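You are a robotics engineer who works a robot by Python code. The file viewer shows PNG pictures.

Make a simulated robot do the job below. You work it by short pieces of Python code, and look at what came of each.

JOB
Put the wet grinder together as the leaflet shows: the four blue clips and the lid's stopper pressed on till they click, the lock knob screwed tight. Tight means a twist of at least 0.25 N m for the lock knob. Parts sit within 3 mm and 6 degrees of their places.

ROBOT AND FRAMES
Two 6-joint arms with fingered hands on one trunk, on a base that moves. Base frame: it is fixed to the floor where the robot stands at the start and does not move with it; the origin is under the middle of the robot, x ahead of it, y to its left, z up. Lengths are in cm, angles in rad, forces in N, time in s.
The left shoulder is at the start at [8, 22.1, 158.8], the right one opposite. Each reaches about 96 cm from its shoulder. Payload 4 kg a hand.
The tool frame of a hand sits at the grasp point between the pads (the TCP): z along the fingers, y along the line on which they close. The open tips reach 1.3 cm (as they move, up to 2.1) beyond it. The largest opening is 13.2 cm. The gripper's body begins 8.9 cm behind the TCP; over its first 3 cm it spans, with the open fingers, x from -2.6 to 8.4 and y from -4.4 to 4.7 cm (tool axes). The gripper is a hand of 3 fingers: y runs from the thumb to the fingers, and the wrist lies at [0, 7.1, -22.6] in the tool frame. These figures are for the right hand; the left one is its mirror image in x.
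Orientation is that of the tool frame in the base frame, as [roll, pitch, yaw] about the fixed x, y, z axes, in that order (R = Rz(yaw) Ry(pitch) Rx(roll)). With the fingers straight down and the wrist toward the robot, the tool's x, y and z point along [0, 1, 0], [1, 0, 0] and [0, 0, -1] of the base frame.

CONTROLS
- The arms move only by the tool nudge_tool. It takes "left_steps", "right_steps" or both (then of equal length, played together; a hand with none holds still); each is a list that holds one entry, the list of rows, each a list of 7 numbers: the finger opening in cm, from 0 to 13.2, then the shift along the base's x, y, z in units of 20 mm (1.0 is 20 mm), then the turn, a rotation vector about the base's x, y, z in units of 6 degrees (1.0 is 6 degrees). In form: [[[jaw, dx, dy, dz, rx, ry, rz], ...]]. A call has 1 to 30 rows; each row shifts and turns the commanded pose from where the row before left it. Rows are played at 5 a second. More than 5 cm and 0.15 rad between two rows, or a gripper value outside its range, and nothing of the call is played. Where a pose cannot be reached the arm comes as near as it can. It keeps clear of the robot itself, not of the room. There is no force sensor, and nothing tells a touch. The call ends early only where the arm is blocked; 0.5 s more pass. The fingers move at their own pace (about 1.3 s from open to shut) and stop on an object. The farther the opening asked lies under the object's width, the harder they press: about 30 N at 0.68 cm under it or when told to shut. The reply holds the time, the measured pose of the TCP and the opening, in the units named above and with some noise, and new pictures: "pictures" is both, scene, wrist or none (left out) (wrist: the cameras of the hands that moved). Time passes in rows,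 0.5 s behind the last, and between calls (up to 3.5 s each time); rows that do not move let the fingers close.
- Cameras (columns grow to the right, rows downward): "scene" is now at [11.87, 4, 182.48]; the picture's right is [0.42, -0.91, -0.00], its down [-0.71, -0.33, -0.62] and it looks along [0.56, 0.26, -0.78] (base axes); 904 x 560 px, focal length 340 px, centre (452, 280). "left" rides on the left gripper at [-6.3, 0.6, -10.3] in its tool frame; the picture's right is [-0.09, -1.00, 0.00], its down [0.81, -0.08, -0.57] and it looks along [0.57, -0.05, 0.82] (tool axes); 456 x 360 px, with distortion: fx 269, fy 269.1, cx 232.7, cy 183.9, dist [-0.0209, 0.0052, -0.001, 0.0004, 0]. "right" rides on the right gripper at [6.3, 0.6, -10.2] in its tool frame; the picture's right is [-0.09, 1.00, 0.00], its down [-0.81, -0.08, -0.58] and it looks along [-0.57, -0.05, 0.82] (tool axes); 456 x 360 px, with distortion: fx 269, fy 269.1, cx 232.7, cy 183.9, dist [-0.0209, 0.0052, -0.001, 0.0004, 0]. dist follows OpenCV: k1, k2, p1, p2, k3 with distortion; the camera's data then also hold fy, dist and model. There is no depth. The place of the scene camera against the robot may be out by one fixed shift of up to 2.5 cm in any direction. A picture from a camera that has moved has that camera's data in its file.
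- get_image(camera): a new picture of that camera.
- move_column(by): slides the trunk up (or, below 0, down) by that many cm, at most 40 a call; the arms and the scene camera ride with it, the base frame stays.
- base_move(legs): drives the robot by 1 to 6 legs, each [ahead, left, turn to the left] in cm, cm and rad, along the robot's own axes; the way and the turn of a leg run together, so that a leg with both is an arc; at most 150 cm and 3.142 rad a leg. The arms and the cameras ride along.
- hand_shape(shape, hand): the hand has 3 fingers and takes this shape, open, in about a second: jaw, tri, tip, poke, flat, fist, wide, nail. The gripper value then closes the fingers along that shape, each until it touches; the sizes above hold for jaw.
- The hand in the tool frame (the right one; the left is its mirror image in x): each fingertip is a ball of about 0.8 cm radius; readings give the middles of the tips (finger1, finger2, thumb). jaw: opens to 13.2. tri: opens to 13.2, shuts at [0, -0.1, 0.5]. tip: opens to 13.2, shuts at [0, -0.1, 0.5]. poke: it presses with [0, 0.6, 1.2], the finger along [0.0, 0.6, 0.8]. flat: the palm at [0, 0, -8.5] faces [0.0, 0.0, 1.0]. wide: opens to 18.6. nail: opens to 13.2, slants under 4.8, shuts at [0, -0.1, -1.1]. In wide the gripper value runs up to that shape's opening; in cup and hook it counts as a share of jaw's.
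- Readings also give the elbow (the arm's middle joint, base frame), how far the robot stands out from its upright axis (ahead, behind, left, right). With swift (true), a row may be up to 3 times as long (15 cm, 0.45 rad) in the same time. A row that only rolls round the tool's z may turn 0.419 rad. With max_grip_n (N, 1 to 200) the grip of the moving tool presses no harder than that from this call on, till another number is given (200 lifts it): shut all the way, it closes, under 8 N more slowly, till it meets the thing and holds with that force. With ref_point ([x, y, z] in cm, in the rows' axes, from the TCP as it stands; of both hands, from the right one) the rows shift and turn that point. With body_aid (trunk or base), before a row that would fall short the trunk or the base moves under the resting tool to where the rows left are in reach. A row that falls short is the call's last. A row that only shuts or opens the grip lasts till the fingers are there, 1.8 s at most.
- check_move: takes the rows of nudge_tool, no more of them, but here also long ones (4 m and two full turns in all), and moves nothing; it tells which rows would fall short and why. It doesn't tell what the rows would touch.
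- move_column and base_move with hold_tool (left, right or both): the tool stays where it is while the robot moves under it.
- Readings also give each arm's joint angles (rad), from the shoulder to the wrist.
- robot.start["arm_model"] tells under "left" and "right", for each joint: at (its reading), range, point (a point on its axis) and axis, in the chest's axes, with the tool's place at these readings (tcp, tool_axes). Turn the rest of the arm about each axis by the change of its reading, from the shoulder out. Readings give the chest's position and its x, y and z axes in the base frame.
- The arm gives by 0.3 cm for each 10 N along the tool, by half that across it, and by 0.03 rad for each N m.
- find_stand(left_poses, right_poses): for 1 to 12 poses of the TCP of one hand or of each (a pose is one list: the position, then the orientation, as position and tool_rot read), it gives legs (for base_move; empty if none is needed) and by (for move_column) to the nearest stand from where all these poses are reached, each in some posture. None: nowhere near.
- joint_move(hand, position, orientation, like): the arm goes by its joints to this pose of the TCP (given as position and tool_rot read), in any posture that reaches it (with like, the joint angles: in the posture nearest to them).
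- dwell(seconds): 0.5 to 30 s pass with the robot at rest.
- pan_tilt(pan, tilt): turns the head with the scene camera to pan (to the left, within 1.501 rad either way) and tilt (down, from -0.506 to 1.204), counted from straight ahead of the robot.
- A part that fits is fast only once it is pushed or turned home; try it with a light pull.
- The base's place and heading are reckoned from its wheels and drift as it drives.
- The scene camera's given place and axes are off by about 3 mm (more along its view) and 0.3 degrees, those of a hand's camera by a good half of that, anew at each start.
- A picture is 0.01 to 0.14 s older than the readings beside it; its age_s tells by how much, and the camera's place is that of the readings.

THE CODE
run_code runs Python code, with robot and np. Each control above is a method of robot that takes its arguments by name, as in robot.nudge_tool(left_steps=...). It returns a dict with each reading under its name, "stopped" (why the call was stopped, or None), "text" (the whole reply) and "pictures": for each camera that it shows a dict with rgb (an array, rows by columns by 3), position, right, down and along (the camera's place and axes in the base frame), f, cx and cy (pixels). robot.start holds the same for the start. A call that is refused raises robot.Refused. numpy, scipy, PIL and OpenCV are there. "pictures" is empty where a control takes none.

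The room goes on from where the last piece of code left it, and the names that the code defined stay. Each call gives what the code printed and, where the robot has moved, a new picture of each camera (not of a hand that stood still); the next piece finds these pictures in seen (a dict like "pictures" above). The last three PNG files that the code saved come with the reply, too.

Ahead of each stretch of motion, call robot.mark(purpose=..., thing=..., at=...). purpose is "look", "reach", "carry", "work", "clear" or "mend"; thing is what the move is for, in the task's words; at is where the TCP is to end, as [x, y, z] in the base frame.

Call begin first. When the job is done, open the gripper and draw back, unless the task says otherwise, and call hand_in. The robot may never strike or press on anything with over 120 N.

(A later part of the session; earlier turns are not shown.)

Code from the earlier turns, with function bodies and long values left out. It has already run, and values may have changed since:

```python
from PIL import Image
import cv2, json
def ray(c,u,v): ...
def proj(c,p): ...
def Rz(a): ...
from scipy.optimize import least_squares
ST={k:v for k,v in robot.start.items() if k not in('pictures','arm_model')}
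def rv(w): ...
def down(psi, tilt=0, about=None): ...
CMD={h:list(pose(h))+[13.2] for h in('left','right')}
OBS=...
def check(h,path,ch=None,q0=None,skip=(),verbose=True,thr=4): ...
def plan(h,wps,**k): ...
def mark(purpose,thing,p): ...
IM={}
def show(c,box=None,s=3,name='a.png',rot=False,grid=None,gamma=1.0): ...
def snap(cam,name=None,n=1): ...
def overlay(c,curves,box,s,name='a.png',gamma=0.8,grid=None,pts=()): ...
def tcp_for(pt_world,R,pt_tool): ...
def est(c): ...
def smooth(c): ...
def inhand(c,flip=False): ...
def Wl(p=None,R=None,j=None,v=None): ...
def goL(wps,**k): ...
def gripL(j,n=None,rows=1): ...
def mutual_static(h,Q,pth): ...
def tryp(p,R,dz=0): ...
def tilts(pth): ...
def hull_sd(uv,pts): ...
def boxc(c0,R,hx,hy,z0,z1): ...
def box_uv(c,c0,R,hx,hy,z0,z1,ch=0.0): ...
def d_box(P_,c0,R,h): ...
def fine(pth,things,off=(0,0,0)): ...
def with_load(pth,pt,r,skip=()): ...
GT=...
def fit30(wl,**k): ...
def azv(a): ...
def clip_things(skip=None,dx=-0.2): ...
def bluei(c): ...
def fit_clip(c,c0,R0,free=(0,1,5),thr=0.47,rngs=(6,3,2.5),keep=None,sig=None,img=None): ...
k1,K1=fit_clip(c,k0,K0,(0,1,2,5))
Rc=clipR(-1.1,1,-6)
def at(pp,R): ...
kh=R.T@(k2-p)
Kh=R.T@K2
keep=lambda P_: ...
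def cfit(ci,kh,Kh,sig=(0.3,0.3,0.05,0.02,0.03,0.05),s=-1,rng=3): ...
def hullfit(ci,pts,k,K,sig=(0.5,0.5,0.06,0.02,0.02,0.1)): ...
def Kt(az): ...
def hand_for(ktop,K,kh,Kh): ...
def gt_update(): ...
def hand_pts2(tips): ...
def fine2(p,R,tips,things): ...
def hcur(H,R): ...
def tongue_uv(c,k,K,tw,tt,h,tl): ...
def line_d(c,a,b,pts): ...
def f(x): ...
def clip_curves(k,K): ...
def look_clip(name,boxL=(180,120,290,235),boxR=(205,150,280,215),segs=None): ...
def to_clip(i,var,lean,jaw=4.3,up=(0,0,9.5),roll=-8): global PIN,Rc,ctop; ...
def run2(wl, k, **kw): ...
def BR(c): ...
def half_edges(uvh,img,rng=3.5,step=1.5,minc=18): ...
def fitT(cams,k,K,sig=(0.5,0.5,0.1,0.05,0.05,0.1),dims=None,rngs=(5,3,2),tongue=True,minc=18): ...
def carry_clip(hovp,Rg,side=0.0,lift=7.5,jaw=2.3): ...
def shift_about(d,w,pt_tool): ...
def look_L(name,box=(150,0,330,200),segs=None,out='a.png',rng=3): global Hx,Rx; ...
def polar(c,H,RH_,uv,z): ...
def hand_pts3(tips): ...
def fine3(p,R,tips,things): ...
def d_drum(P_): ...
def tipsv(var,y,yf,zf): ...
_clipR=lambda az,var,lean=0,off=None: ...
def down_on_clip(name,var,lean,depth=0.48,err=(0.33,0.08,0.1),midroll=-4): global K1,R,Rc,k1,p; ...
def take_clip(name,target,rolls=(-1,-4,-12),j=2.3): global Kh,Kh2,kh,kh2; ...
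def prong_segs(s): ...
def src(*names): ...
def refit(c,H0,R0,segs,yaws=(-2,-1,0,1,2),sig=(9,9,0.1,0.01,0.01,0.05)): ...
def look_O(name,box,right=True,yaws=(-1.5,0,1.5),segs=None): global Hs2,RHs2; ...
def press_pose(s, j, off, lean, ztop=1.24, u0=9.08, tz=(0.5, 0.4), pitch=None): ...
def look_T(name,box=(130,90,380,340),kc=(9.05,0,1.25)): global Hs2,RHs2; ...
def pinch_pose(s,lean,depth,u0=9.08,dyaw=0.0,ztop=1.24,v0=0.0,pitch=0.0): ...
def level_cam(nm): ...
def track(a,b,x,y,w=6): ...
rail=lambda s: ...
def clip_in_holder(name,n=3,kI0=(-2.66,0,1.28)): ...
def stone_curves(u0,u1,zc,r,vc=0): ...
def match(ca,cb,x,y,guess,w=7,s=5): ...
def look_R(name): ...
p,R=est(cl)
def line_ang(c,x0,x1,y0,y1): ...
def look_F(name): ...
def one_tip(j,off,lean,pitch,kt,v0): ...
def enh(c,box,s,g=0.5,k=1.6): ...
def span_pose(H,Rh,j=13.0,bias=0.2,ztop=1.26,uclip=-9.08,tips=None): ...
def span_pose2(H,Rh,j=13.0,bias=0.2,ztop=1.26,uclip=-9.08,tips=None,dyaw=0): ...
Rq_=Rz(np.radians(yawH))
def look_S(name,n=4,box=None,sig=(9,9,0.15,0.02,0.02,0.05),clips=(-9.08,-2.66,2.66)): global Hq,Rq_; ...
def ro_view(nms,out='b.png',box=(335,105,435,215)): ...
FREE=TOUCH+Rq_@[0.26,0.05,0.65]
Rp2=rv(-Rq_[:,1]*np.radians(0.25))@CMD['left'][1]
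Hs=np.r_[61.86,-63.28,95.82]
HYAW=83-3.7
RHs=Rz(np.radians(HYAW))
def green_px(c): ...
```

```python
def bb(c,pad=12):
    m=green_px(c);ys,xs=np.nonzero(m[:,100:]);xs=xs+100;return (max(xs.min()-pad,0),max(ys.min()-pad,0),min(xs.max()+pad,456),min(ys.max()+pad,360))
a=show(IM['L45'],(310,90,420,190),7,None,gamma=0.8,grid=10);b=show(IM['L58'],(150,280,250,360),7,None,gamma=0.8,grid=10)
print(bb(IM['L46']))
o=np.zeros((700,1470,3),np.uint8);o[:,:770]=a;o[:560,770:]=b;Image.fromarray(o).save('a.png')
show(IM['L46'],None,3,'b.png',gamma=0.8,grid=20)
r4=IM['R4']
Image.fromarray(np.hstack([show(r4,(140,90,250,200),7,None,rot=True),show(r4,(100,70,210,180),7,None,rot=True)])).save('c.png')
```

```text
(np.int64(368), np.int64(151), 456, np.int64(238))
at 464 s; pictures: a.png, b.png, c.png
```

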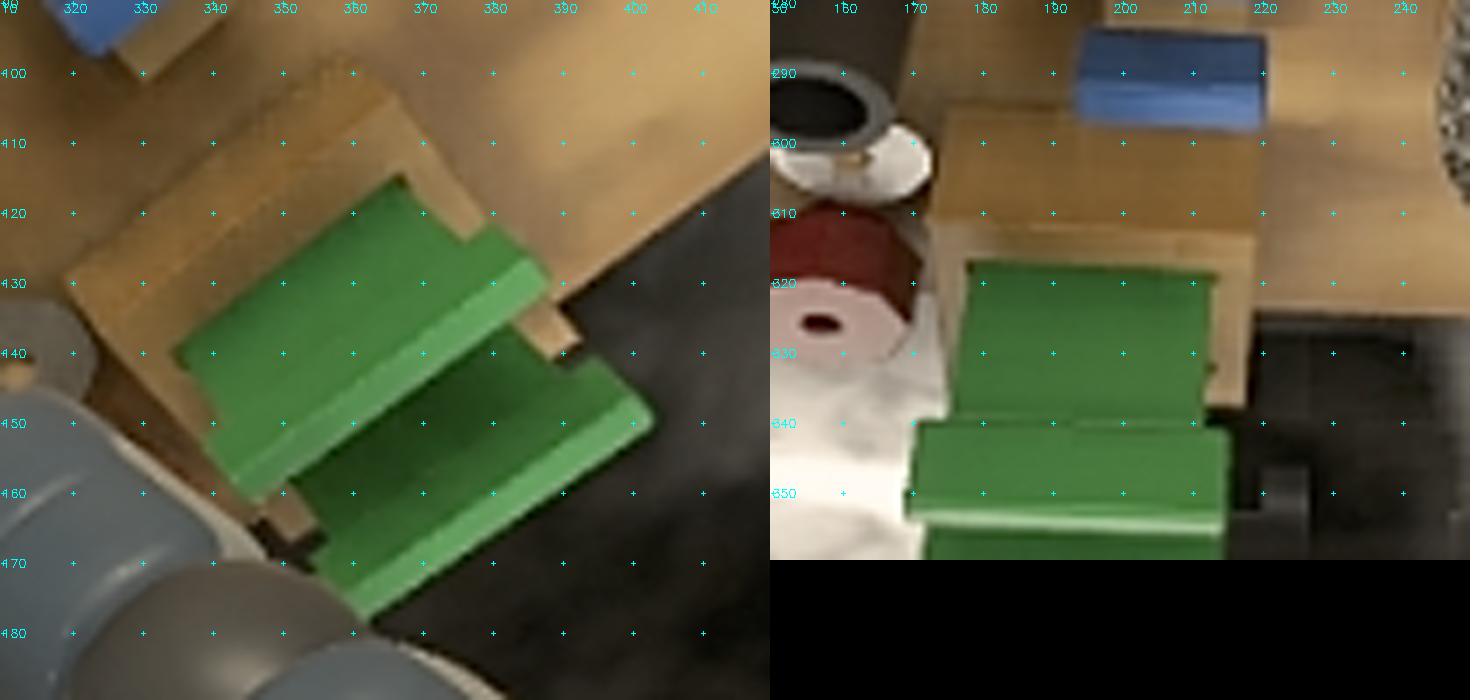

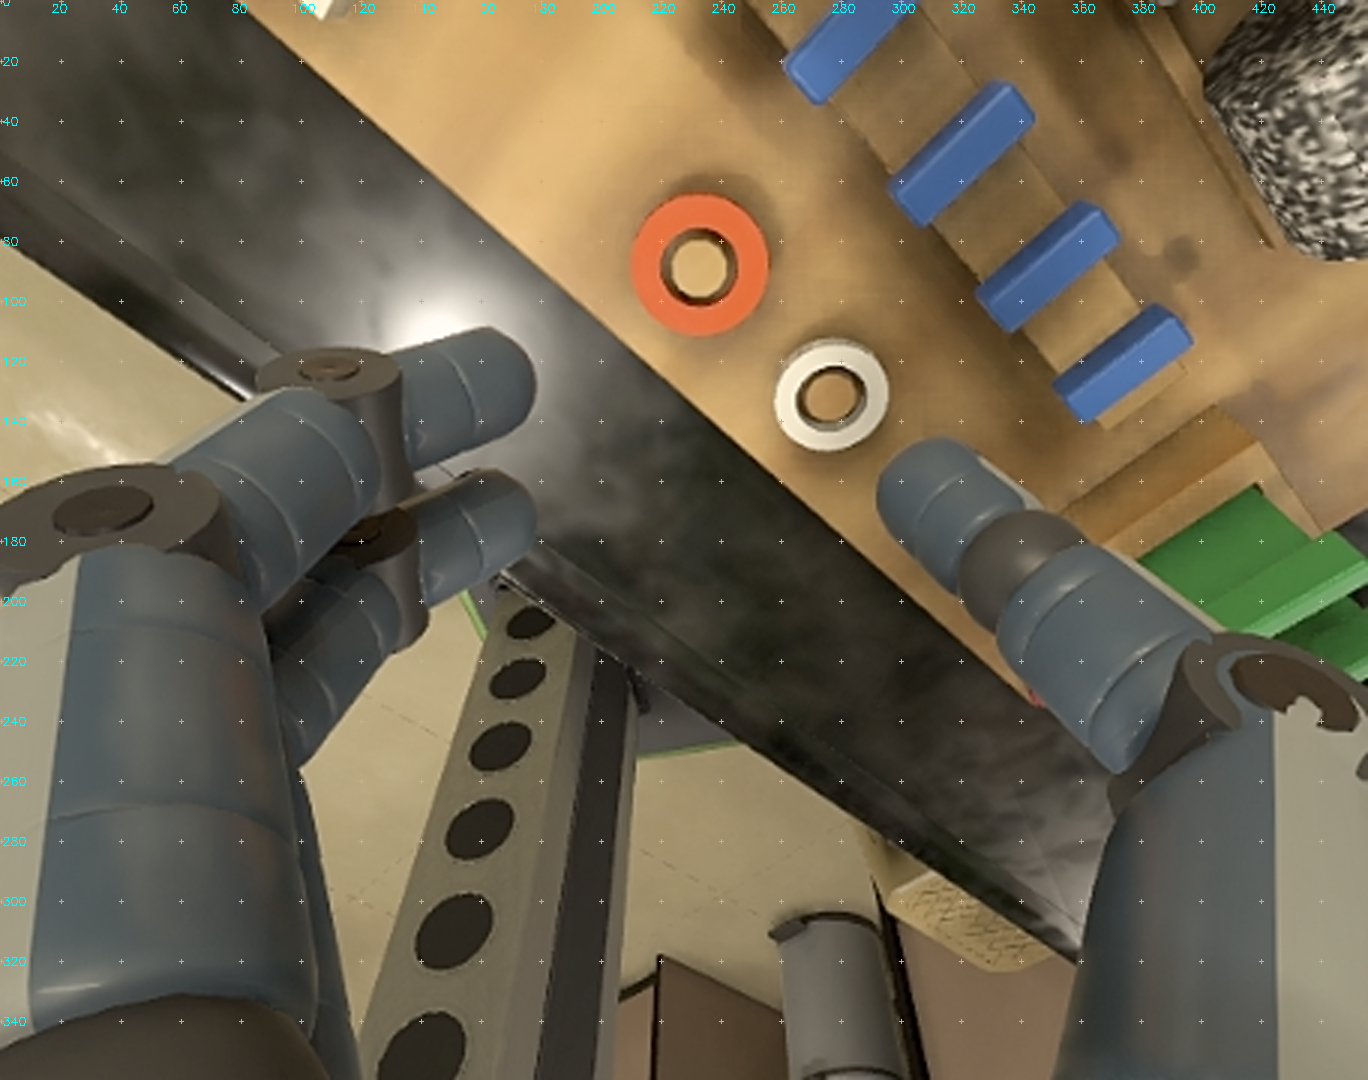

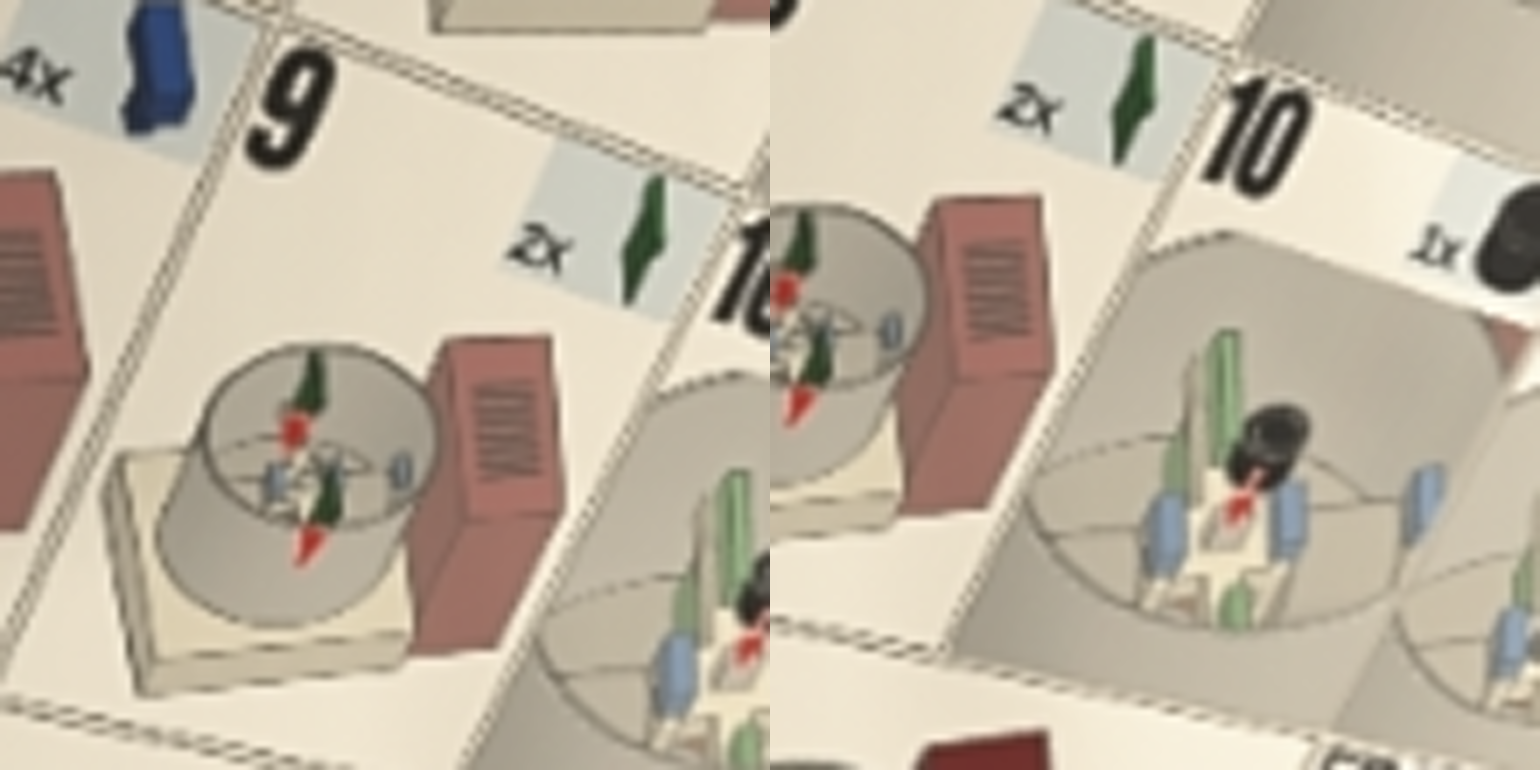

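```python
def P45(X,Y): return (X/7+310-0.5,Y/7+90-0.5)
def P58(X,Y): return ((X-770)/7+150-0.5,Y/7+280-0.5)
# params: X,Y1,Y2,ztop,HL,HT,HH,BL,BT,zblock,yaw, dX58,dY58
obs=[('L45',0,(-1,1,'top'),P45(232,484)),('L45',0,(1,1,'top'),P45(527,258)),('L45',0,(1,-1,'top'),P45(549,281)),('L45',0,(-1,-1,'top'),P45(250,503)),
('L45',0,(-1,1,'bot'),P45(204,441)),('L45',0,(1,1,'bot'),P45(495,224)),('L45',0,(-1,1,'blk'),P45(174,351)),('L45',0,(1,1,'blk'),P45(401,173)),
('L45',1,(1,1,'top'),P45(636,394)),('L45',1,(1,-1,'top'),P45(655,423)),('L45',1,(-1,-1,'top'),P45(365,620)),('L45',1,(1,1,'bot'),P45(597,356)),
('L58',0,(-1,1,'bot'),P58(918,421)),('L58',0,(1,1,'bot'),P58(1228,428)),('L58',0,(-1,1,'top'),P58(905,511)),('L58',0,(1,1,'top'),P58(1227,519)),('L58',0,(-1,-1,'top'),P58(908,521)),('L58',0,(1,-1,'top'),P58(1225,533)),
('L58',0,(-1,1,'blk'),P58(966,262)),('L58',0,(1,1,'blk'),P58(1217,272))]
def wpt(x,i,a):
    X,Y1,Y2,zt,HL,HT,HH,BL,BT,zb,yaw=x[:11];s,t,k=a
    q=np.array([s*(BL if k=='blk' else HL),t*(BT if k=='blk' else HT),{'top':zt,'bot':zt-HH,'blk':zb}[k]])
    return Rz(yaw)@q+[X,(Y1,Y2)[i],0]
f=lambda x:np.r_[np.concatenate([proj(smooth(IM[n]),wpt(x,i,a)+(np.r_[x[11:13],0] if n=='L58' else 0))-uv for n,i,a,uv in obs]),(x[8]-0.2)*30,x[11]*3,x[12]*3]
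s=least_squares(f,[55.9,-1.65,-5.25,88.6,2.8,0.4,1.5,2.35,0.2,84,0,0,0]);xw=s.x;print(xw.round(2),np.abs(s.fun).mean())
for n in ('L45','L58'): print(smooth(IM[n])['position'])
o,d=ray(smooth(IM['L87']),(1214-912)/2,(745-720)/2);print(o+d*(xw[3]-o[2])/d[2])
o,d=ray(smooth(IM['L45']),*P45(65,275));print(o+d*(81.55-o[2])/d[2])
```

```text
[55.83 -1.84 -5.49 88.7   2.85  0.31  1.49  2.48  0.2  84.1   0.   -0.14  0.08] 0.24063367682177994
[ 55.63  19.43 117.12]
[ 58.78  35.33 103.98]
[58.21 -1.59 88.7 ]
[52.72 -0.2  81.55]
at 464 s; pictures: none, as the robot has not moved
```

```python
WD=np.array([2.85,0.36,1.5,2.42,0.19,6.9])  # head half length, half thickness, height; blade half width, half thickness; whole height
WP=[np.array([55.8,-1.8,88.7]),np.array([55.8,-5.45,88.7])]
def wip_curves(k,K): return boxc(k,K,WD[0],WD[1],-WD[2],0)+boxc(k,K,WD[3],WD[4],-WD[5],-WD[2])
Rw=down(90)
for i in (0,1): print(tryp(WP[i]+[0,0,0],Rw),tryp(WP[i]+[0,0,8],Rw))
for s_ in (1,-1):
    for z in (1.5,9,14): print(s_,z,tryp(Hs+RHs@[0,s_*6.87,z],down(HYAW)))
c0=CMD['left'][0].copy();hov=WP[0]+[0,0,3.2]-[0.3,0.1,0.1]
wl=[Wl(c0+[0,0.1,2.2],None,None,1.3),Wl(c0+[0,2,9.5],None,6.0,3.2),Wl((61,-46,107.5),down(84),1.6),Wl((59,-22,107),down(88),1.6),Wl(hov+[0.5,-4,7],Rw,1.6),Wl(hov+[0,0,2],Rw,1.6,3.0),Wl(hov,Rw,1.6,1.5)]
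pth=plan('left',wl);Q,e,w=check('left',pth);print(tilts(pth),mutual_static('left',Q,pth));fine(pth[:10],GT);print(fit30(wl))
```

```text
[([1.03, 0.01, 1.63, 0.66, -1.91, 1.27], 0.1, 4)] []
[([0.94, -0.03, 1.68, 0.68, -1.85, 1.35], 0.15, 4)] []
1 1.5 [([-0.3, 0.53, 1.17, 0.54, -1.25, 2.22], 0.76, 4)]
1 9 [([-0.3, 0.55, 1.35, 0.52, -1.42, 2.32], 0.59, 4)]
1 14 [([-0.3, 0.59, 1.43, 0.51, -1.53, 2.39], 0.48, 4)]
-1 1.5 []
-1 9 [([-0.16, 1.0, 0.52, 0.63, -1.18, 2.0], 0.49, 2)]
-1 14 [([-0.16, 0.97, 0.72, 0.59, -1.31, 2.1], 0.68, 2)]
left rows 26 ikerr 0.83@20 margins [0.83 1.13 0.51 2.07 0.   0.74] maxdq 0.12 qend [ 1.03  0.    1.73  0.69 -1.98  1.33] {'motor': (2.6, 'tip', 0), 'shaft': (1.7, 'tip', 3), 'gdrum': (1.1, 'tip', 0), 'cup': (2.7, 'tip', 15), 'wipers': (1.7, 'tip', 25)}
code125:17: RuntimeWarning: invalid value encountered in arccos
  def tilts(pth): return np.round([np.degrees(np.arccos(-R[2,2])) for p,R,j in pth[::3]])
[ 6.  6.  4.  0.  0. nan  0.  0.  0.] (np.float64(15.6), 'palm', 'tip', 3)
{'drum': (1.4, 'th', 0), 'shaft': (2.39, 'f-', 3), 'hub': (2.9, 'f+', 0), 'rails': (4.01, 'f+', 0), 'forks': (0.98, 'th', 0), 'stones': (-0.2, 'f-', 0), 'clipLi': (1.87, 'f+', 0), 'clipRi': (4.1, 'th', 3), 'clipLo': (1.55, 'f-', 0), 'clipRo': (-0.2, 'th', 0)}
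free rows 26 in 30: step 3.296733912286719 0.023417214464898497
True
at 464 s; pictures: none, as the robot has not moved
```

```python
def tilts(pth): return np.round([np.degrees(np.arccos(np.clip(-R[2,2],-1,1))) for p,R,j in pth[::3]])
def wipR(az,pitch): return rv(azv(az+90)*np.radians(-pitch))@down(az+90)   # az: along the wiper, away from the robot
print(wipR(0,10)[:,2])
mg=lambda o:[(t[1],t[2]) for t in o]
for pt in (6,9,12):
  for dz in (0,-2):
    print(pt,dz,'board',[[mg(tryp(WP[i]+[-0.3,0,z],wipR(0,pt),dz)) for z in (0,4,7)] for i in(0,1)],'near',[mg(tryp(Hs+RHs@[0,6.87,z],wipR(HYAW-90,pt),dz)) for z in(1.3,15)],'far',[mg(tryp(Hs+RHs@[0,-6.87,z],wipR(HYAW-90,pt),dz)) for z in(1.0,9)])
```

```text
[ 0.17 -0.   -0.98]
6 0 board [[[(0.16, 4)], [(0.07, 4)], [(0.0, 4)]], [[(0.21, 4)], [(0.13, 4)], [(0.06, 4)]]] near [[(0.79, 5)], [(0.5, 4)]] far [[], [(0.73, 2)]]
6 -2 board [[[(0.11, 4)], [(0.02, 4)], []], [[(0.17, 4)], [(0.08, 4)], [(0.02, 4)]]] near [[(0.77, 4)], [(0.45, 4)]] far [[(0.41, 2)], [(0.77, 4)]]
9 0 board [[[(0.19, 4)], [(0.1, 4)], [(0.03, 4)]], [[(0.25, 4)], [(0.16, 4)], [(0.1, 4)]]] near [[(0.8, 5)], [(0.52, 4)]] far [[(0.41, 2)], [(0.81, 2)]]
9 -2 board [[[(0.14, 4)], [(0.05, 4)], []], [[(0.2, 4)], [(0.12, 4)], [(0.05, 4)]]] near [[(0.77, 5)], [(0.48, 4)]] far [[(0.56, 2)], [(0.78, 4)]]
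12 0 board [[[(0.22, 4)], [(0.13, 4)], [(0.06, 4)]], [[(0.28, 4)], [(0.2, 4)], [(0.13, 4)]]] near [[(0.8, 5)], [(0.54, 4)]] far [[(0.55, 2)], [(0.85, 4)]]
12 -2 board [[[(0.17, 4)], [(0.09, 4)], [(0.02, 4)]], [[(0.24, 4)], [(0.15, 4)], [(0.09, 4)]]] near [[(0.78, 5)], [(0.5, 4)]] far [[(0.66, 2)], [(0.8, 4)]]
at 464 s; pictures: none, as the robot has not moved
```

```python
Rh=wipR(0,15);hov=WP[0]+[-0.3,0,3.0]-[0.3,0.1,0.1]
wl=[Wl(c0+[0,0.1,2.2],None,None,1.3),Wl(c0+[0,2,7.5],None,None,3.2),Wl((61,-56,108),wipR(-8,6),6.0),Wl((61,-46,108.5),wipR(-6,12),1.5),Wl((59,-22,108.5),wipR(-2,27),1.5),Wl(hov+[0.5,-4,7],wipR(0,25),1.5),Wl(hov+[0,0,2],wipR(0,18),1.5,3.0),Wl(hov,Rh,1.5,1.5)]
pth=plan('left',wl);Q,e,w=check('left',pth);print(tilts(pth),mutual_static('left',Q,pth));fine(pth[:10],GT)
mark('reach','green wiper',WP[0])
goL(wl,skip=('gdrum','shaft'),minclr=1.2)
cl=snap('left','L161',4);c=smooth(cl)
overlay(c,wip_curves(WP[0],np.eye(3))+wip_curves(WP[1],np.eye(3)),None,3,'a.png',gamma=0.7,grid=20);
```

```text
left rows 26 ikerr 0.00@20 margins [0.75 0.89 0.25 2.04 0.18 0.75] maxdq 0.17 qend [ 1.11 -0.14  1.86  0.75 -1.82  1.11] {'motor': (2.6, 'tip', 0), 'shaft': (3.3, 'fing', 0), 'gdrum': (1.1, 'tip', 0), 'cup': (3.9, 'tip', 15), 'wipers': (1.5, 'tip', 25)}
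[ 6.  6.  6. 13. 20. 27. 26. 22. 15.] (np.float64(15.9), 'palm', 'tip', 3)
{'drum': (1.4, 'th', 0), 'shaft': (3.64, 'th', 4), 'hub': (2.9, 'f+', 0), 'rails': (4.01, 'f+', 0), 'forks': (0.97, 'th', 0), 'stones': (-0.21, 'f-', 0), 'clipLi': (1.87, 'f+', 0), 'clipRi': (4.47, 'th', 0), 'clipLo': (1.55, 'f-', 0), 'clipRo': (-0.2, 'th', 0)}
left rows 26 ikerr 0.00@20 margins [0.75 0.89 0.25 2.04 0.18 0.75] maxdq 0.17 qend [ 1.11 -0.14  1.86  0.75 -1.82  1.11] {'motor': (2.6, 'tip', 0), 'cup': (3.9, 'tip', 15), 'wipers': (1.5, 'tip', 25)}
left at [55.41 -1.76 91.53] err [ 0.21  0.14 -0.07] rot [ 0.03  0.16 -0.32] jaw 1.49 t 470.3
at 470 s; pictures: scene, left, a.png
```

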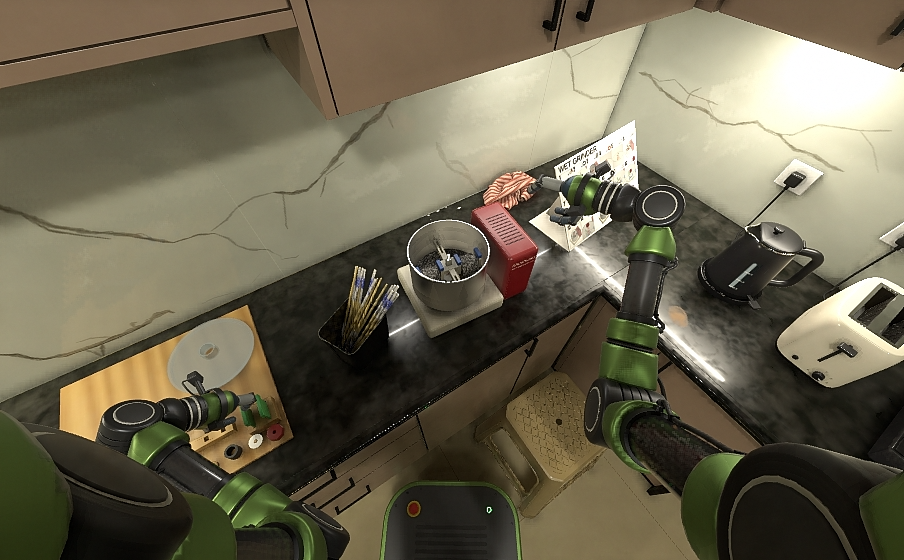

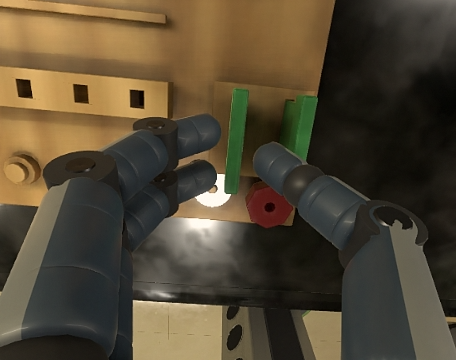

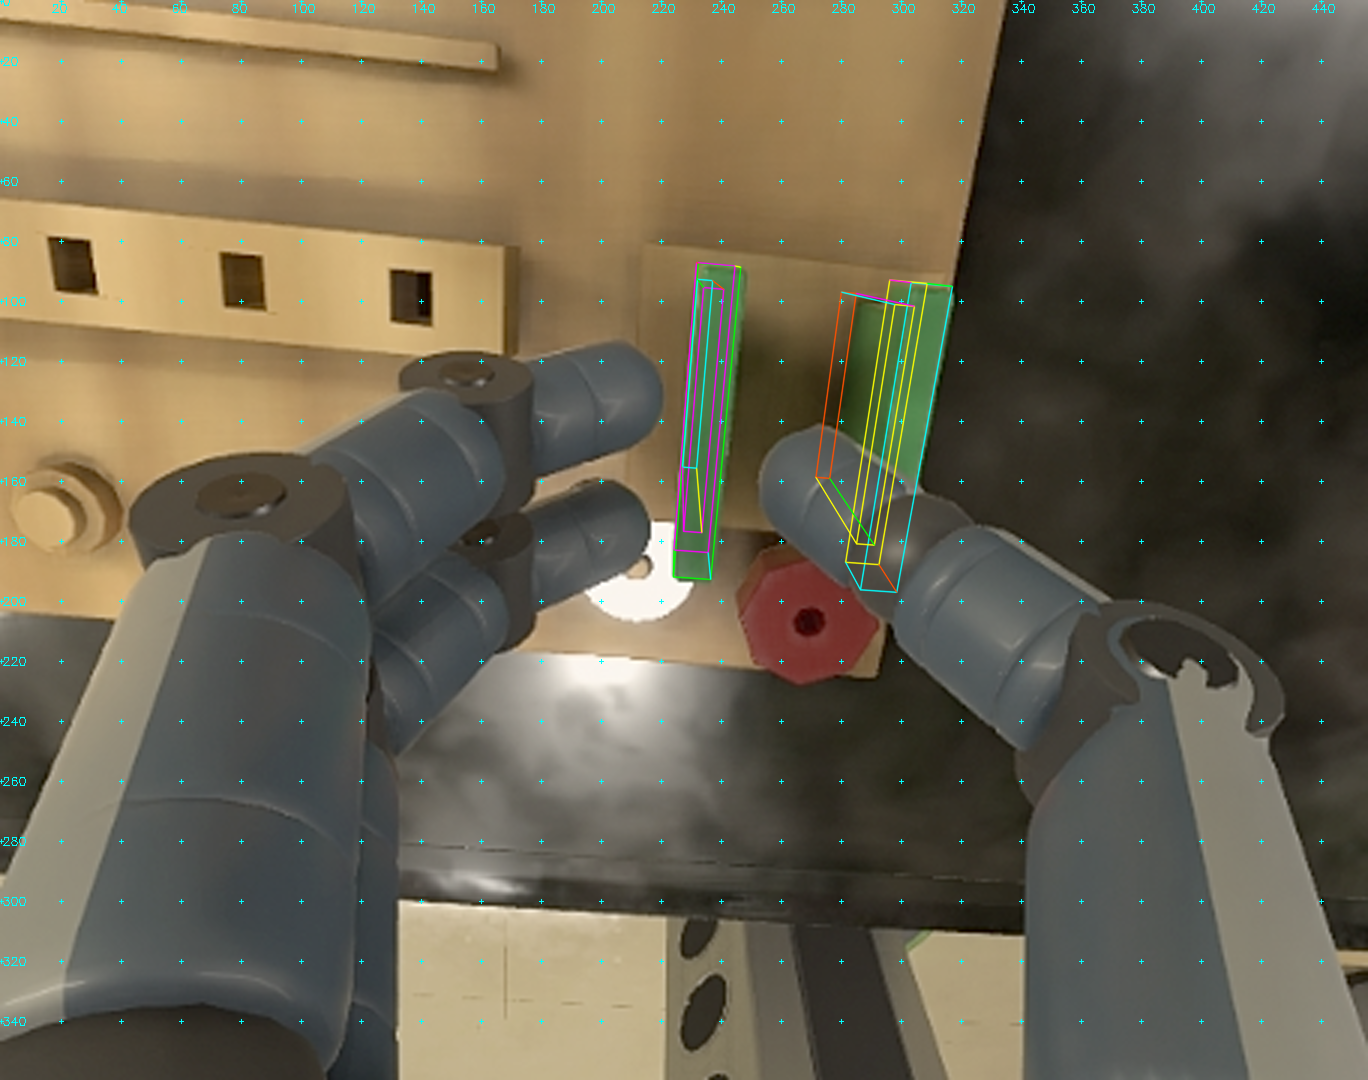

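```python
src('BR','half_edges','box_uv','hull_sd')
def GR(c):
    im=c['rgb'].astype(np.float32);return (im[...,1]-im[...,0]-0.0*im[...,2])
show(cl,(210,75,330,205),8,'a.png',gamma=0.8,grid=10);
```

```text
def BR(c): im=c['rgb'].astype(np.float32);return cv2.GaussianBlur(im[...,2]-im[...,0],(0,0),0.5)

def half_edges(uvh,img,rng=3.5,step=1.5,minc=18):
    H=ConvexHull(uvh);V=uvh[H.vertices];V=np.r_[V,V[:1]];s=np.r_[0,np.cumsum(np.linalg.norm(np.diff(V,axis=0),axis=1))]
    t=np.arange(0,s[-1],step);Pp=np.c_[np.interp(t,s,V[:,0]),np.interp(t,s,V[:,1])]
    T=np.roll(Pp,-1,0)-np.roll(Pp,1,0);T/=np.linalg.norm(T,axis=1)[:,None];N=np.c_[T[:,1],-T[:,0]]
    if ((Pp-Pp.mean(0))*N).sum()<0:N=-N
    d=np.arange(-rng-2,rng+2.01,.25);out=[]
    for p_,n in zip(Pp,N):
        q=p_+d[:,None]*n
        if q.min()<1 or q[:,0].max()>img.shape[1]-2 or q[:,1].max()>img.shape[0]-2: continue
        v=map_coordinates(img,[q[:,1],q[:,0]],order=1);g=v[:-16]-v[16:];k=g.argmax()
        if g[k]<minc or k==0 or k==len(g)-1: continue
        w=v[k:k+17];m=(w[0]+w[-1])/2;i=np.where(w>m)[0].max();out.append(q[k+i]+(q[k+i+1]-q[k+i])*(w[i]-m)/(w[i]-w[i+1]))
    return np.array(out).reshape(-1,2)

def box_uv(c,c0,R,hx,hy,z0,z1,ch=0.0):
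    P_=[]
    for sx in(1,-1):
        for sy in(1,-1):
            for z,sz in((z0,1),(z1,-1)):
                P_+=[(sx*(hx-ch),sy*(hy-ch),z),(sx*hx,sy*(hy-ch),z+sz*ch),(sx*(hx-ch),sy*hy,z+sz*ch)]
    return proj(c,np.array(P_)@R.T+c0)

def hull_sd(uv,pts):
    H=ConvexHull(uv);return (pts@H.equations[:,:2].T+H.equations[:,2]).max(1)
at 470 s; pictures: a.png
```

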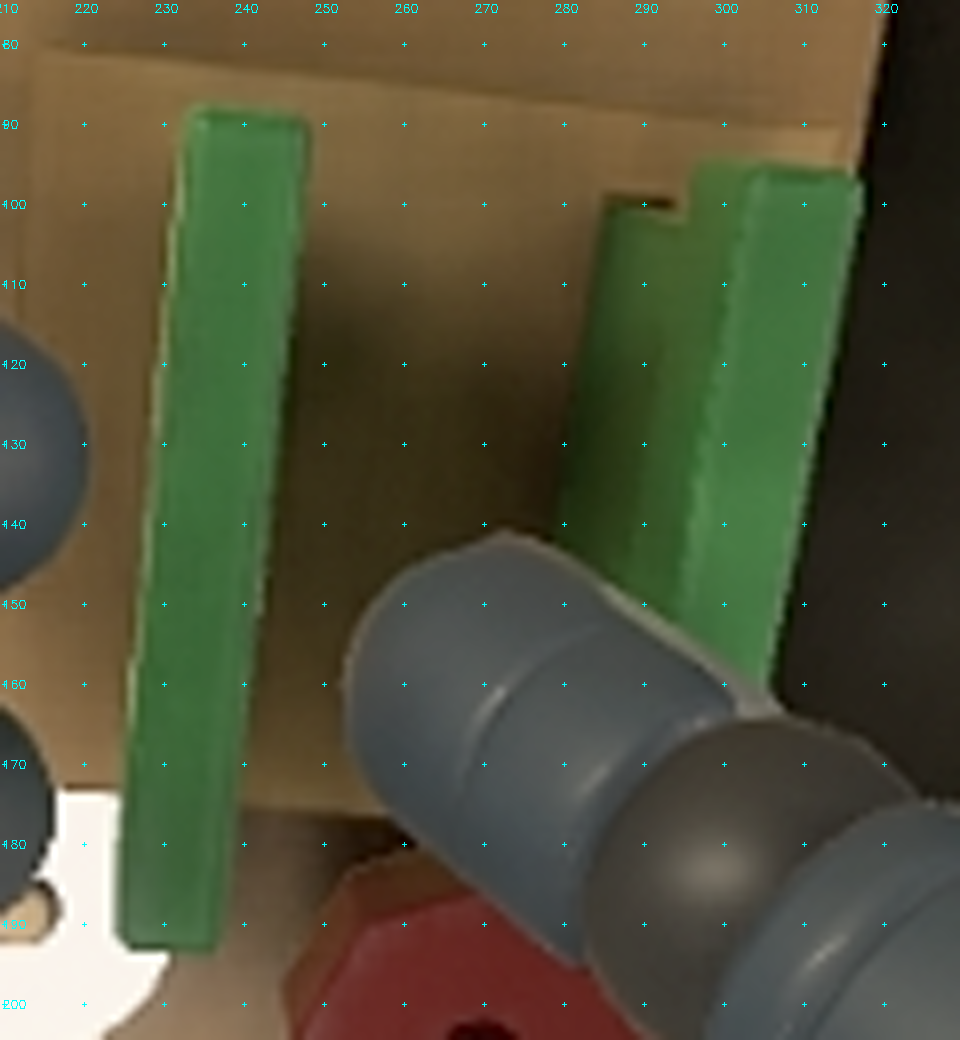

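```python
def GR(c): im=c['rgb'].astype(np.float32);return cv2.GaussianBlur(im[...,1]-im[...,0],(0,0),0.5)
def fitW(cams,k,K,sig=(0.5,0.5,0.1,0.01,0.01,0.1),dims=None,rngs=(4,2.5,2),blade=False,minc=14,keep=None):
    x=np.zeros(12);sg=np.r_[sig,dims if dims is not None else [1e-3]*6];ims=[GR(c) for c in cams]
    def uvs(c,x):
        kk_,KK_=k+x[:3],rv(x[3:6])@K;D=WD+x[6:];return box_uv(c,kk_,KK_,D[0],D[1],-D[2],0,0.06),box_uv(c,kk_,KK_,D[3],D[4],-D[5],-D[2],0.03)
    for rng in rngs:
        D_=[]
        for c,im in zip(cams,ims):
            b,t=uvs(c,x);pb=half_edges(b,im,rng,minc=minc);pt=half_edges(t,im,rng,minc=minc)
            pb=pb[hull_sd(t,pb)>1.0] if len(pb) else pb;pt=pt[hull_sd(b,pt)>2] if len(pt) and blade else pt[:0]
            if keep is not None: pb,pt=pb[keep(pb)],pt[keep(pt)]
            D_.append((c,pb,pt))
        def f(x):
            o=[]
            for c,pb,pt in D_:
                b,t=uvs(c,x);o+=[hull_sd(b,pb),hull_sd(t,pt)]
            return np.concatenate(o)
        w=np.ones(len(f(x)))
        for it in range(3):
            s=least_squares(lambda x:np.r_[f(x)*w/0.4/2.5,x/sg],x);x=s.x;w=1/np.sqrt(1+(f(x)/0.5)**2)
    print('W',k+x[:3],np.degrees(x[3:6]),WD+x[6:],[(len(a),len(b)) for c,a,b in D_],'med %.2f'%np.median(np.abs(f(x))));return k+x[:3],rv(x[3:6])@K
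k0,K0=fitW([c],WP[0],np.eye(3),sig=(0.5,0.5,0.05,0.003,0.003,0.1),dims=(0.1,0.1,1e-3,1e-3,1e-3,1e-3))
kb,Kb=fitW([c],WP[1],np.eye(3),sig=(0.5,0.5,0.05,0.003,0.003,0.1),dims=(1e-3,0.1,1e-3,1e-3,1e-3,1e-3),keep=lambda P_:P_[:,1]<150)
print(cl['tips'],est(cl)[0]-CMD['left'][0])
```

```text
W [55.74 -1.85 88.7 ] [ 0.01 -0.01 -0.68] [2.89 0.39 1.5  2.42 0.19 6.9 ] [(117, 0)] med 0.13
W [55.74 -5.47 88.7 ] [ 0.   -0.   -0.46] [2.85 0.38 1.5  2.42 0.19 6.9 ] [(54, 0)] med 0.08
[[-1.2   1.54  0.47]
 [ 1.17  1.62  0.45]
 [-0.07 -1.71  0.39]] [ 0.2   0.19 -0.01]
at 470 s; pictures: none, as the robot has not moved
```

```python
WD[0],WD[1]=2.88,0.39;WP=[k0,kb];WK=[K0,Kb];PW=np.array([-0.03,-0.04,0.45])
def down_on_wiper(name,k0,K0,err=(0.22,0.16,0.1),depth=0.5,other=None):
    global Rc,k1,K1,p,R
    az=np.degrees(np.arctan2(K0[1,0],K0[0,0]));Rc=rv(azv(az)*np.radians(2))@wipR(az,10);pc=tcp_for(k0-[0,0,depth],Rc,PW)-np.array(err)
    th={'wiper':lambda P_:d_box(P_,k0-[0,0,0.75],K0,[2.88,0.39,0.75])}
    if other is not None: th['other']=lambda P_:d_box(P_,other-[0,0,0.75],K0,[2.88,0.39,0.75])
    print(fine3(pc+err,Rc,np.array(ST['left_fingertips']),th))
    goL([Wl(pc+[-0.05,0,1.3],rv(azv(az)*np.radians(2))@wipR(az,12),None,0.9),Wl(pc,Rc,None,0.5)],skip=('wipers',),minclr=0.8)
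    cl=snap('left',name,3);c=smooth(cl);p,R=est(cl)
    k1,K1=fitW([c],k0,K0,sig=(0.5,0.5,0.1,0.003,0.003,0.1));print('tips',((p+cl['tips']@R.T-k1)@K1).round(2).tolist())
    overlay(c,wip_curves(k1,K1)[:2],(150,60,340,240),5,'a.png',gamma=0.7,grid=10)
down_on_wiper('L162',k0,K0,other=kb)
```

```text
{'wiper': (0.38, 'f-', 0), 'other': (-0.11, 'th', 4)}
left rows 8 ikerr 0.00@3 margins [0.77 1.01 0.71 2.12 0.19 1.87] maxdq 0.02 qend [ 1.05 -0.1   1.75  0.67 -1.79  1.14] {}
left at [55.47 -1.85 88.6 ] err [0.06 0.14 0.06] rot [ 0.   -0.38 -0.21] jaw 1.49 t 472.1
W [55.64 -1.94 88.72] [-0.   -0.01  0.17] [2.88 0.39 1.5  2.42 0.19 6.9 ] [(186, 0)] med 0.21
tips [[1.28, 1.63, -0.34], [-1.06, 1.74, -0.74], [0.13, -1.6, -0.58]]
at 472 s; pictures: scene, left, a.png
```

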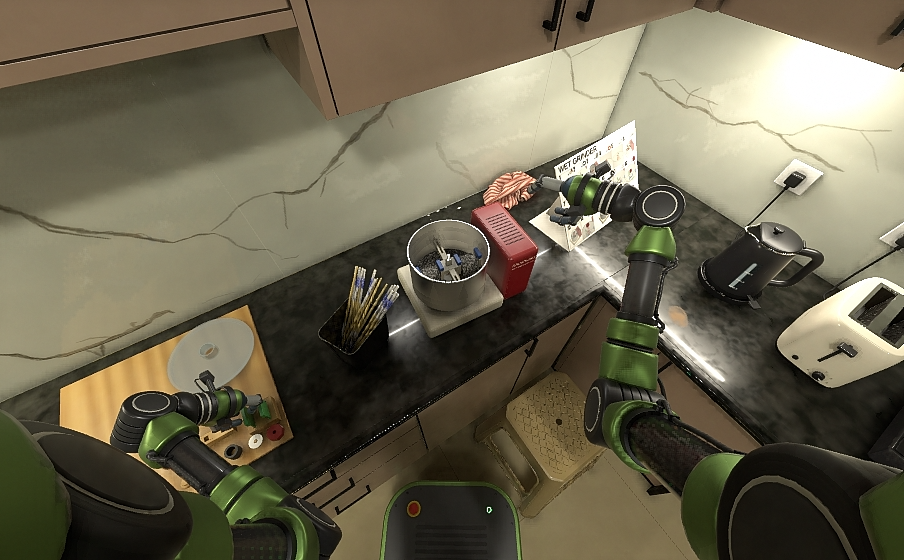

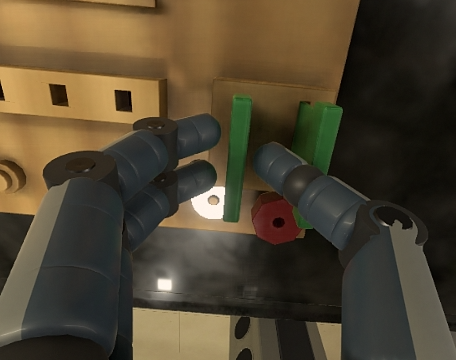

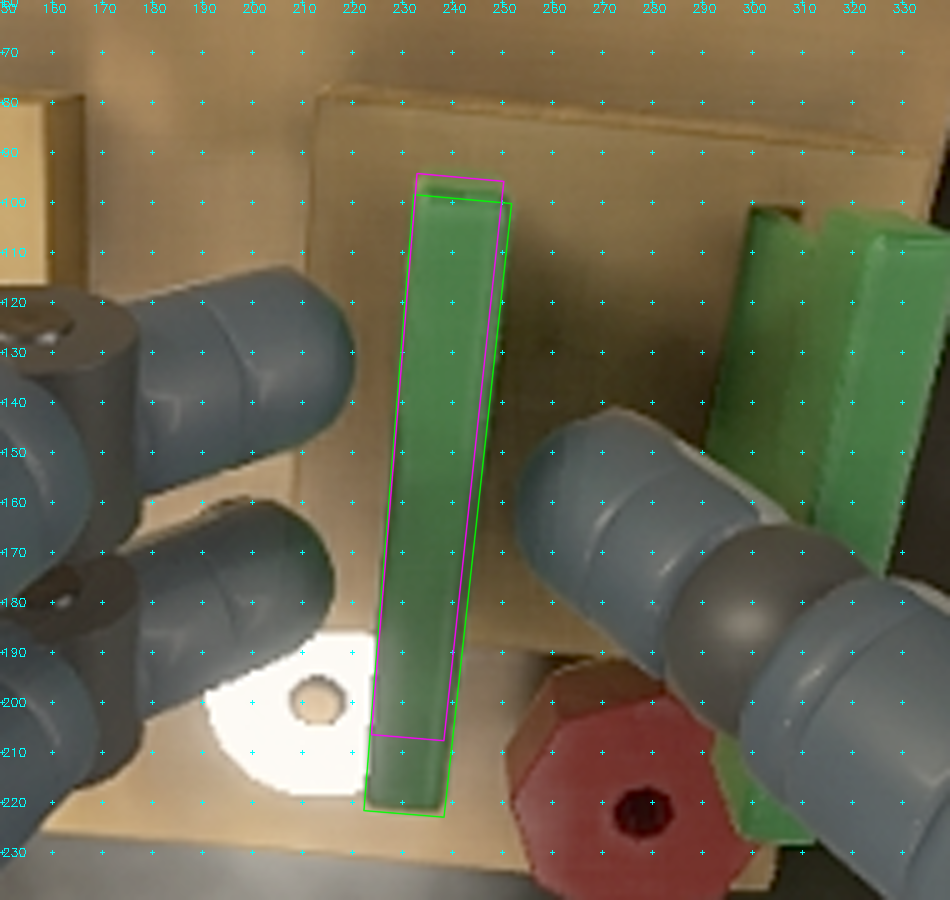

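```python
def take_wiper(name,target):
    global kh,Kh,kw,Kw
    gripL(0.1,15)
    cl=snap('left',name+'a',3);ci=inhand(cl)
    kh,Kh=fitW([ci],R.T@(k1-p),R.T@K1,sig=(0.2,0.5,0.08,0.005,0.005,0.1))
    mark('carry','green wiper',target)
    c0=CMD['left'][0].copy()
    goL([Wl(c0+[0,0,1.0],None,None,0.6),Wl(c0+[0,0,3.6],None,None,1.2)],skip=('wipers',),minclr=0.8)
    cl=snap('left',name,4);ci2=inhand(cl);print(ST['left_fingertips'])
    kw,Kw=fitW([ci2],kh,Kh,sig=(0.2,0.5,0.08,0.005,0.01,0.1))
    Image.fromarray(np.hstack([overlay(ci2,wip_curves(kw,Kw),(205,70,275,240),6,None,gamma=0.7,grid=10),show(ci,(205,70,275,240),6,None,gamma=0.7,grid=10),show(ci2,(205,70,275,240),6,None,gamma=0.7,grid=10)])).save('a.png');return ci2
ci2=take_wiper('L163',Hs+RHs@[0,-6.87,1.5])
```

```text
grip 0.47 [[-1.2, 0.95, 0.53], [1.22, 0.97, 0.51], [-0.02, -1.02, 0.25]] None t 473.4
W [ 0.03 -0.04 -0.21] [0.03 0.02 1.36] [2.88 0.39 1.5  2.42 0.19 6.9 ] [(168, 0)] med 0.22
left rows 7 ikerr 0.00@2 margins [0.81 1.05 0.71 2.17 0.14 1.8 ] maxdq 0.03 qend [ 1.05 -0.1   1.85  0.69 -1.87  1.2 ] {}
left at [55.65 -1.71 92.1 ] err [ 0.24  0.28 -0.04] rot [-0.33 -0.03 -0.27] jaw 0.47 t 475.1
[[-1.2, 0.95, 0.53], [1.22, 0.97, 0.51], [-0.02, -1.02, 0.25]]
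W [-0.01 -0.03 -0.24] [0.08 0.1  0.31] [2.88 0.39 1.5  2.42 0.19 6.9 ] [(176, 0)] med 0.18
at 475 s; pictures: scene, left, a.png
```

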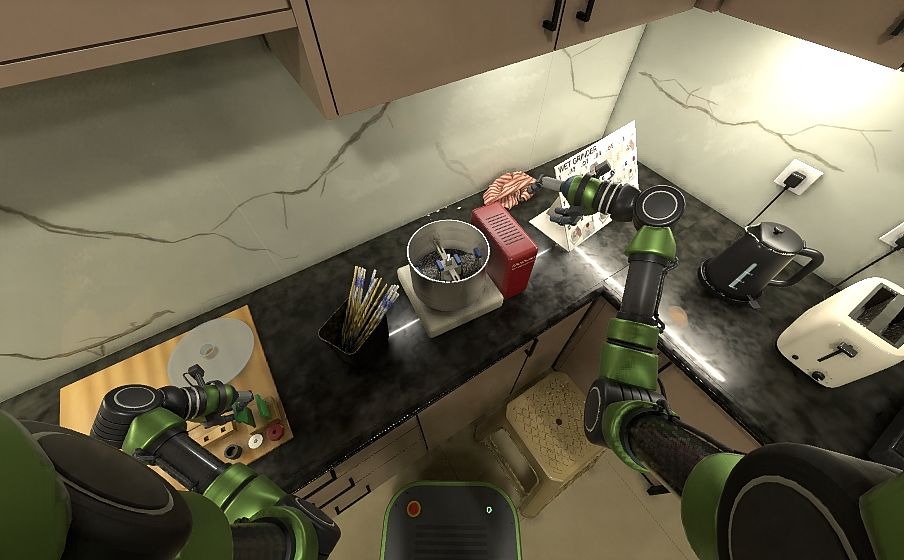

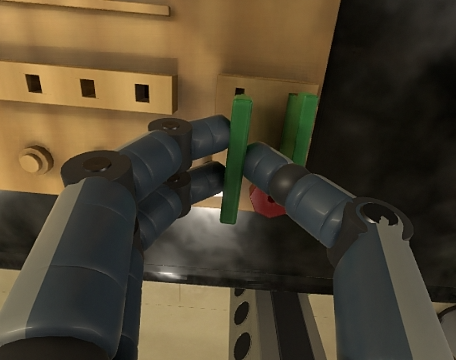

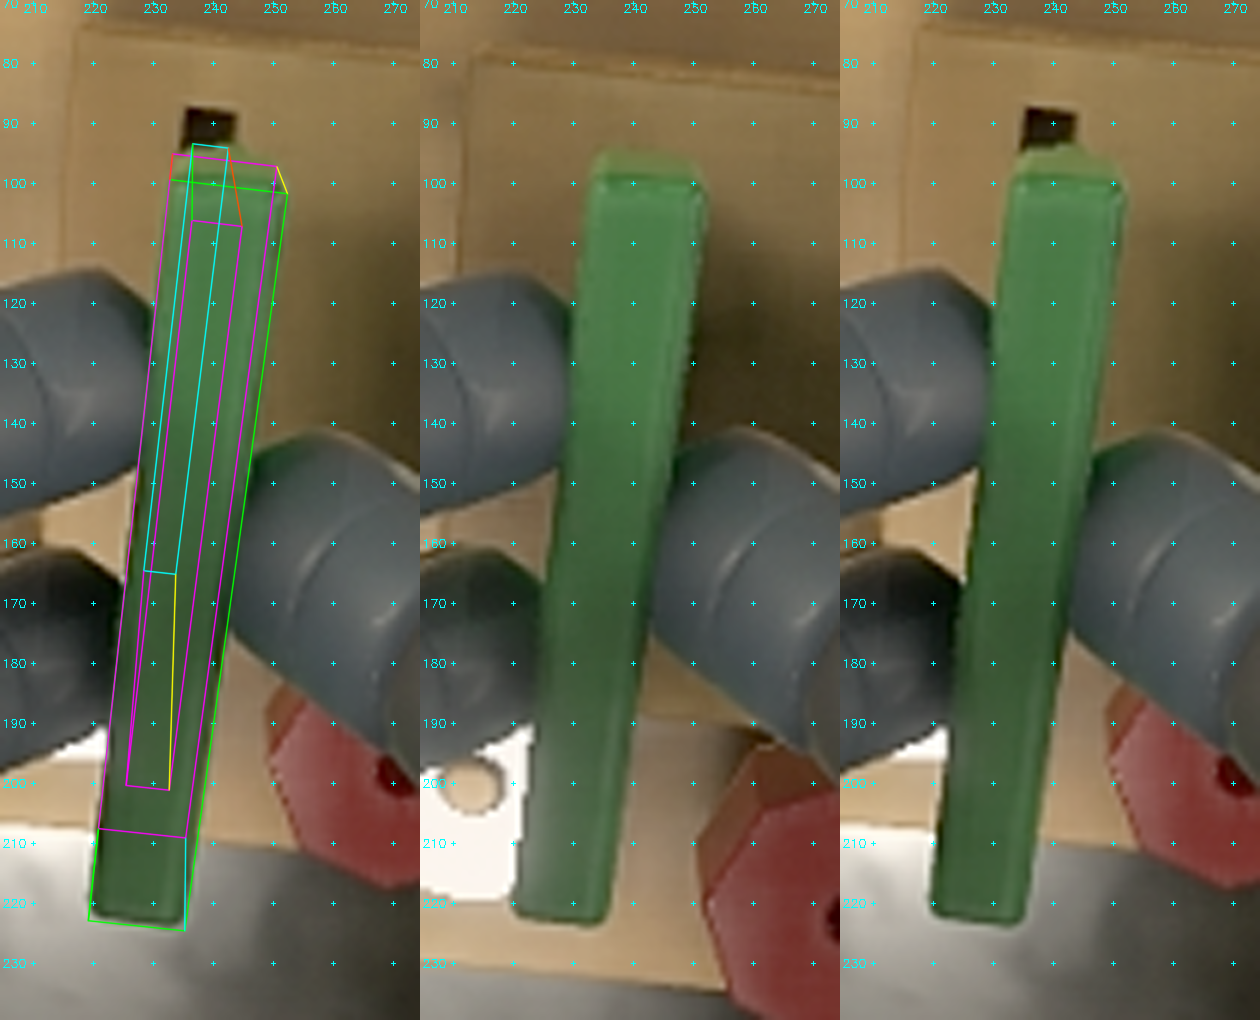

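```python
def roll_about_head(k,K,deg): return k,K@rv([np.radians(deg),0,0])
tip=kw+Kw@[2.42,0,-6.9];print(proj(ci2,tip))
for dg in (-1.1,1.1): print(dg,proj(ci2,kw+roll_about_head(kw,Kw,dg)[1]@[2.42,0,-6.9]))
_,Kw=roll_about_head(kw,Kw,-1.1)
def wiper_goal(s,z=1.5,H=None,Rh=None):
    H=Hs if H is None else H;Rh=RHs if Rh is None else Rh
    return hand_for(H+Rh@[0,s*6.87,z],Rh@Kt(-90),kw,Kw)
def carry_wiper(s):
    pg,Rg=wiper_goal(s);c0=CMD['left'][0].copy();hov=pg+[0,0,6.7]-[0.25,0.25,0.0];top=hov+RHs@[0.5,-s*0.8,8.0]
    print(pg,tryp(pg-[0.25,0.25,0.3],Rg),fine3(pg,Rg,np.array(ST['left_fingertips']),GT))
    wl=[Wl(c0+[0.6,0,4],wipR(0,17),None,2.5),Wl(c0+[2.5,-4,12],wipR(0,28)),Wl((60,-21,112),wipR(-2,30)),Wl((62,-47,112.5),wipR(-7,17)),Wl(top,Rg),Wl(hov+[0,0,3],Rg,None,2.5),Wl(hov,Rg,None,1.3)]
    pth=plan('left',wl);Q,e,w=check('left',pth);print(tilts(pth),mutual_static('left',Q,pth))
    for x in (-2.4,0,2.4): with_load(pth,kw+Kw@[x,0,-6.9],0.2)
    return wl,pg
wl,pg=carry_wiper(-1)
```

```text
[239.6   93.83]
-1.1 [241.67  94.08]
1.1 [237.53  93.58]
[ 68.65 -64.52  97.08] [([-0.22, 0.95, 0.38, 0.55, -0.86, 1.89], 0.34, 2)] {'drum': (1.57, 'f-', 15), 'shaft': (4.4, 'f+', 3), 'hub': (-0.17, 'f+', 0), 'rails': (4.4, 'f+', 0), 'forks': (3.27, 'f+', 3), 'stones': (3.76, 'f+', 3), 'clipLi': (3.06, 'f+', 6), 'clipRi': (4.34, 'th', 8), 'clipLo': (5.86, 'f+', 10), 'clipRo': (6.22, 'th', 15)}
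left rows 28 ikerr 0.00@22 margins [0.79 0.95 0.19 2.02 0.13 0.8 ] maxdq 0.18 qend [-0.22  0.85  0.79  0.45 -1.13  2.06] {'wipers': (2.5, 'tip', 0), 'cabR': (0.6, 'wrist', 20), 'gdrum': (2.7, 'tip', 27)}
[11. 21. 29. 30. 25. 19. 15. 11. 11. 11.] (np.float64(14.6), 'palm', 'tip', 22)
load {'counter': 4.9, 'cup': 2.1, 'shaft': 3.1, 'gdrum': 2.8, 'wipers': -0.7}
load {'counter': 4.9, 'cup': 2.8, 'gdrum': 2.9, 'wipers': -1.5}
load {'counter': 4.9, 'cup': 3.4, 'gdrum': 1.1, 'wipers': -1.0}
at 475 s; pictures: none, as the robot has not moved
```

```python
print(OBS['cabR'],OBS['cup'])
def carry_wiper(s):
    pg,Rg=wiper_goal(s);c0=CMD['left'][0].copy();hov=pg+[0,0,6.7]-[0.25,0.25,0.0];az=HYAW-90
    top=hov+RHs@[0.8,2.5 if s<0 else 0.2,5.2]
    wl=[Wl(c0+[0.6,0,4],wipR(0,17),None,2.5),Wl(c0+[2.0,-4,12],wipR(0,28)),Wl((58.5,-21,111.5),wipR(-2,32)),Wl((59,-46,111.5),wipR(-6,30)),Wl((61 if s<0 else 58,-55.5,110.8),wipR(az,24)),Wl(top,wipR(az,17 if s<0 else 13)),Wl(hov+[0,0,2],Rg,None,2.2),Wl(hov,Rg,None,1.3)]
    pth=plan('left',wl);Q,e,w=check('left',pth,thr=5);print(tilts(pth),mutual_static('left',Q,pth))
    for x in (-2.4,0,2.4): with_load(pth,kw+Kw@[x,0,-6.9],0.2,skip=('wipers',))
    Pw=np.array([p_+R_@(kw+Kw@[x,0,z]) for p_,R_,j in pth for x in(-2.4,0,2.4) for z in(-6.9,-4)]);print('blade',{k:round(float(f(Pw).min()),2) for k,f in GT.items() if k in('drum','shaft','clipLo','clipLi')})
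    return wl,pg
wl,pg=carry_wiper(-1)
```

```text
('box', (63, -170, 142.2), (96, -43, 250)) ('box', (55, -47.3, 82), (74.5, -24, 102.5))
left rows 27 ikerr 0.00@9 margins [0.79 0.93 0.16 2.02 0.13 0.87] maxdq 0.20 qend [-0.22  0.85  0.79  0.45 -1.13  2.06] {'wipers': (2.5, 'tip', 0), 'cabR': (4.8, 'wrist', 21), 'gdrum': (2.7, 'tip', 26)}
[11. 21. 29. 32. 31. 30. 25. 17. 11.] (np.float64(14.4), 'palm', 'tip', 22)
load {'counter': 4.9, 'cup': 1.6, 'shaft': 2.0, 'gdrum': 1.6}
load {'counter': 4.9, 'cup': 2.4, 'shaft': 4.0, 'gdrum': 2.4}
load {'counter': 4.9, 'cup': 3.2, 'gdrum': 1.1}
blade {'drum': 1.7, 'shaft': 2.58, 'clipLi': 3.56, 'clipLo': 6.83}
at 475 s; pictures: none, as the robot has not moved
```

```python
mark('carry','green wiper',pg)
goL(wl,skip=('wipers',),minclr=1.5)
cl=snap('left','L164',4);cr=snap('right','R164',4);c=smooth(cl);p,R=est(cl)
a=overlay(c,hcur(Hs,RHs)+wip_curves(p+R@kw,R@Kw),None,3,'a.png',gamma=0.7,grid=20)
c2=smooth(cr);overlay(c2,hcur(Hs,RHs)[:6]+wip_curves(p+R@kw,R@Kw),(150,100,290,250),7,'b.png',gamma=0.8);
```

```text
left rows 27 ikerr 0.00@9 margins [0.79 0.93 0.16 2.02 0.13 0.87] maxdq 0.20 qend [-0.22  0.85  0.79  0.45 -1.13  2.06] {'gdrum': (2.7, 'tip', 26)}
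left at [ 68.59 -64.56 103.75] err [ 0.19  0.21 -0.03] rot [-0.02 -0.36 -0.13] jaw 0.46 t 481.6
at 482 s; pictures: scene, left, a.png, b.png
```

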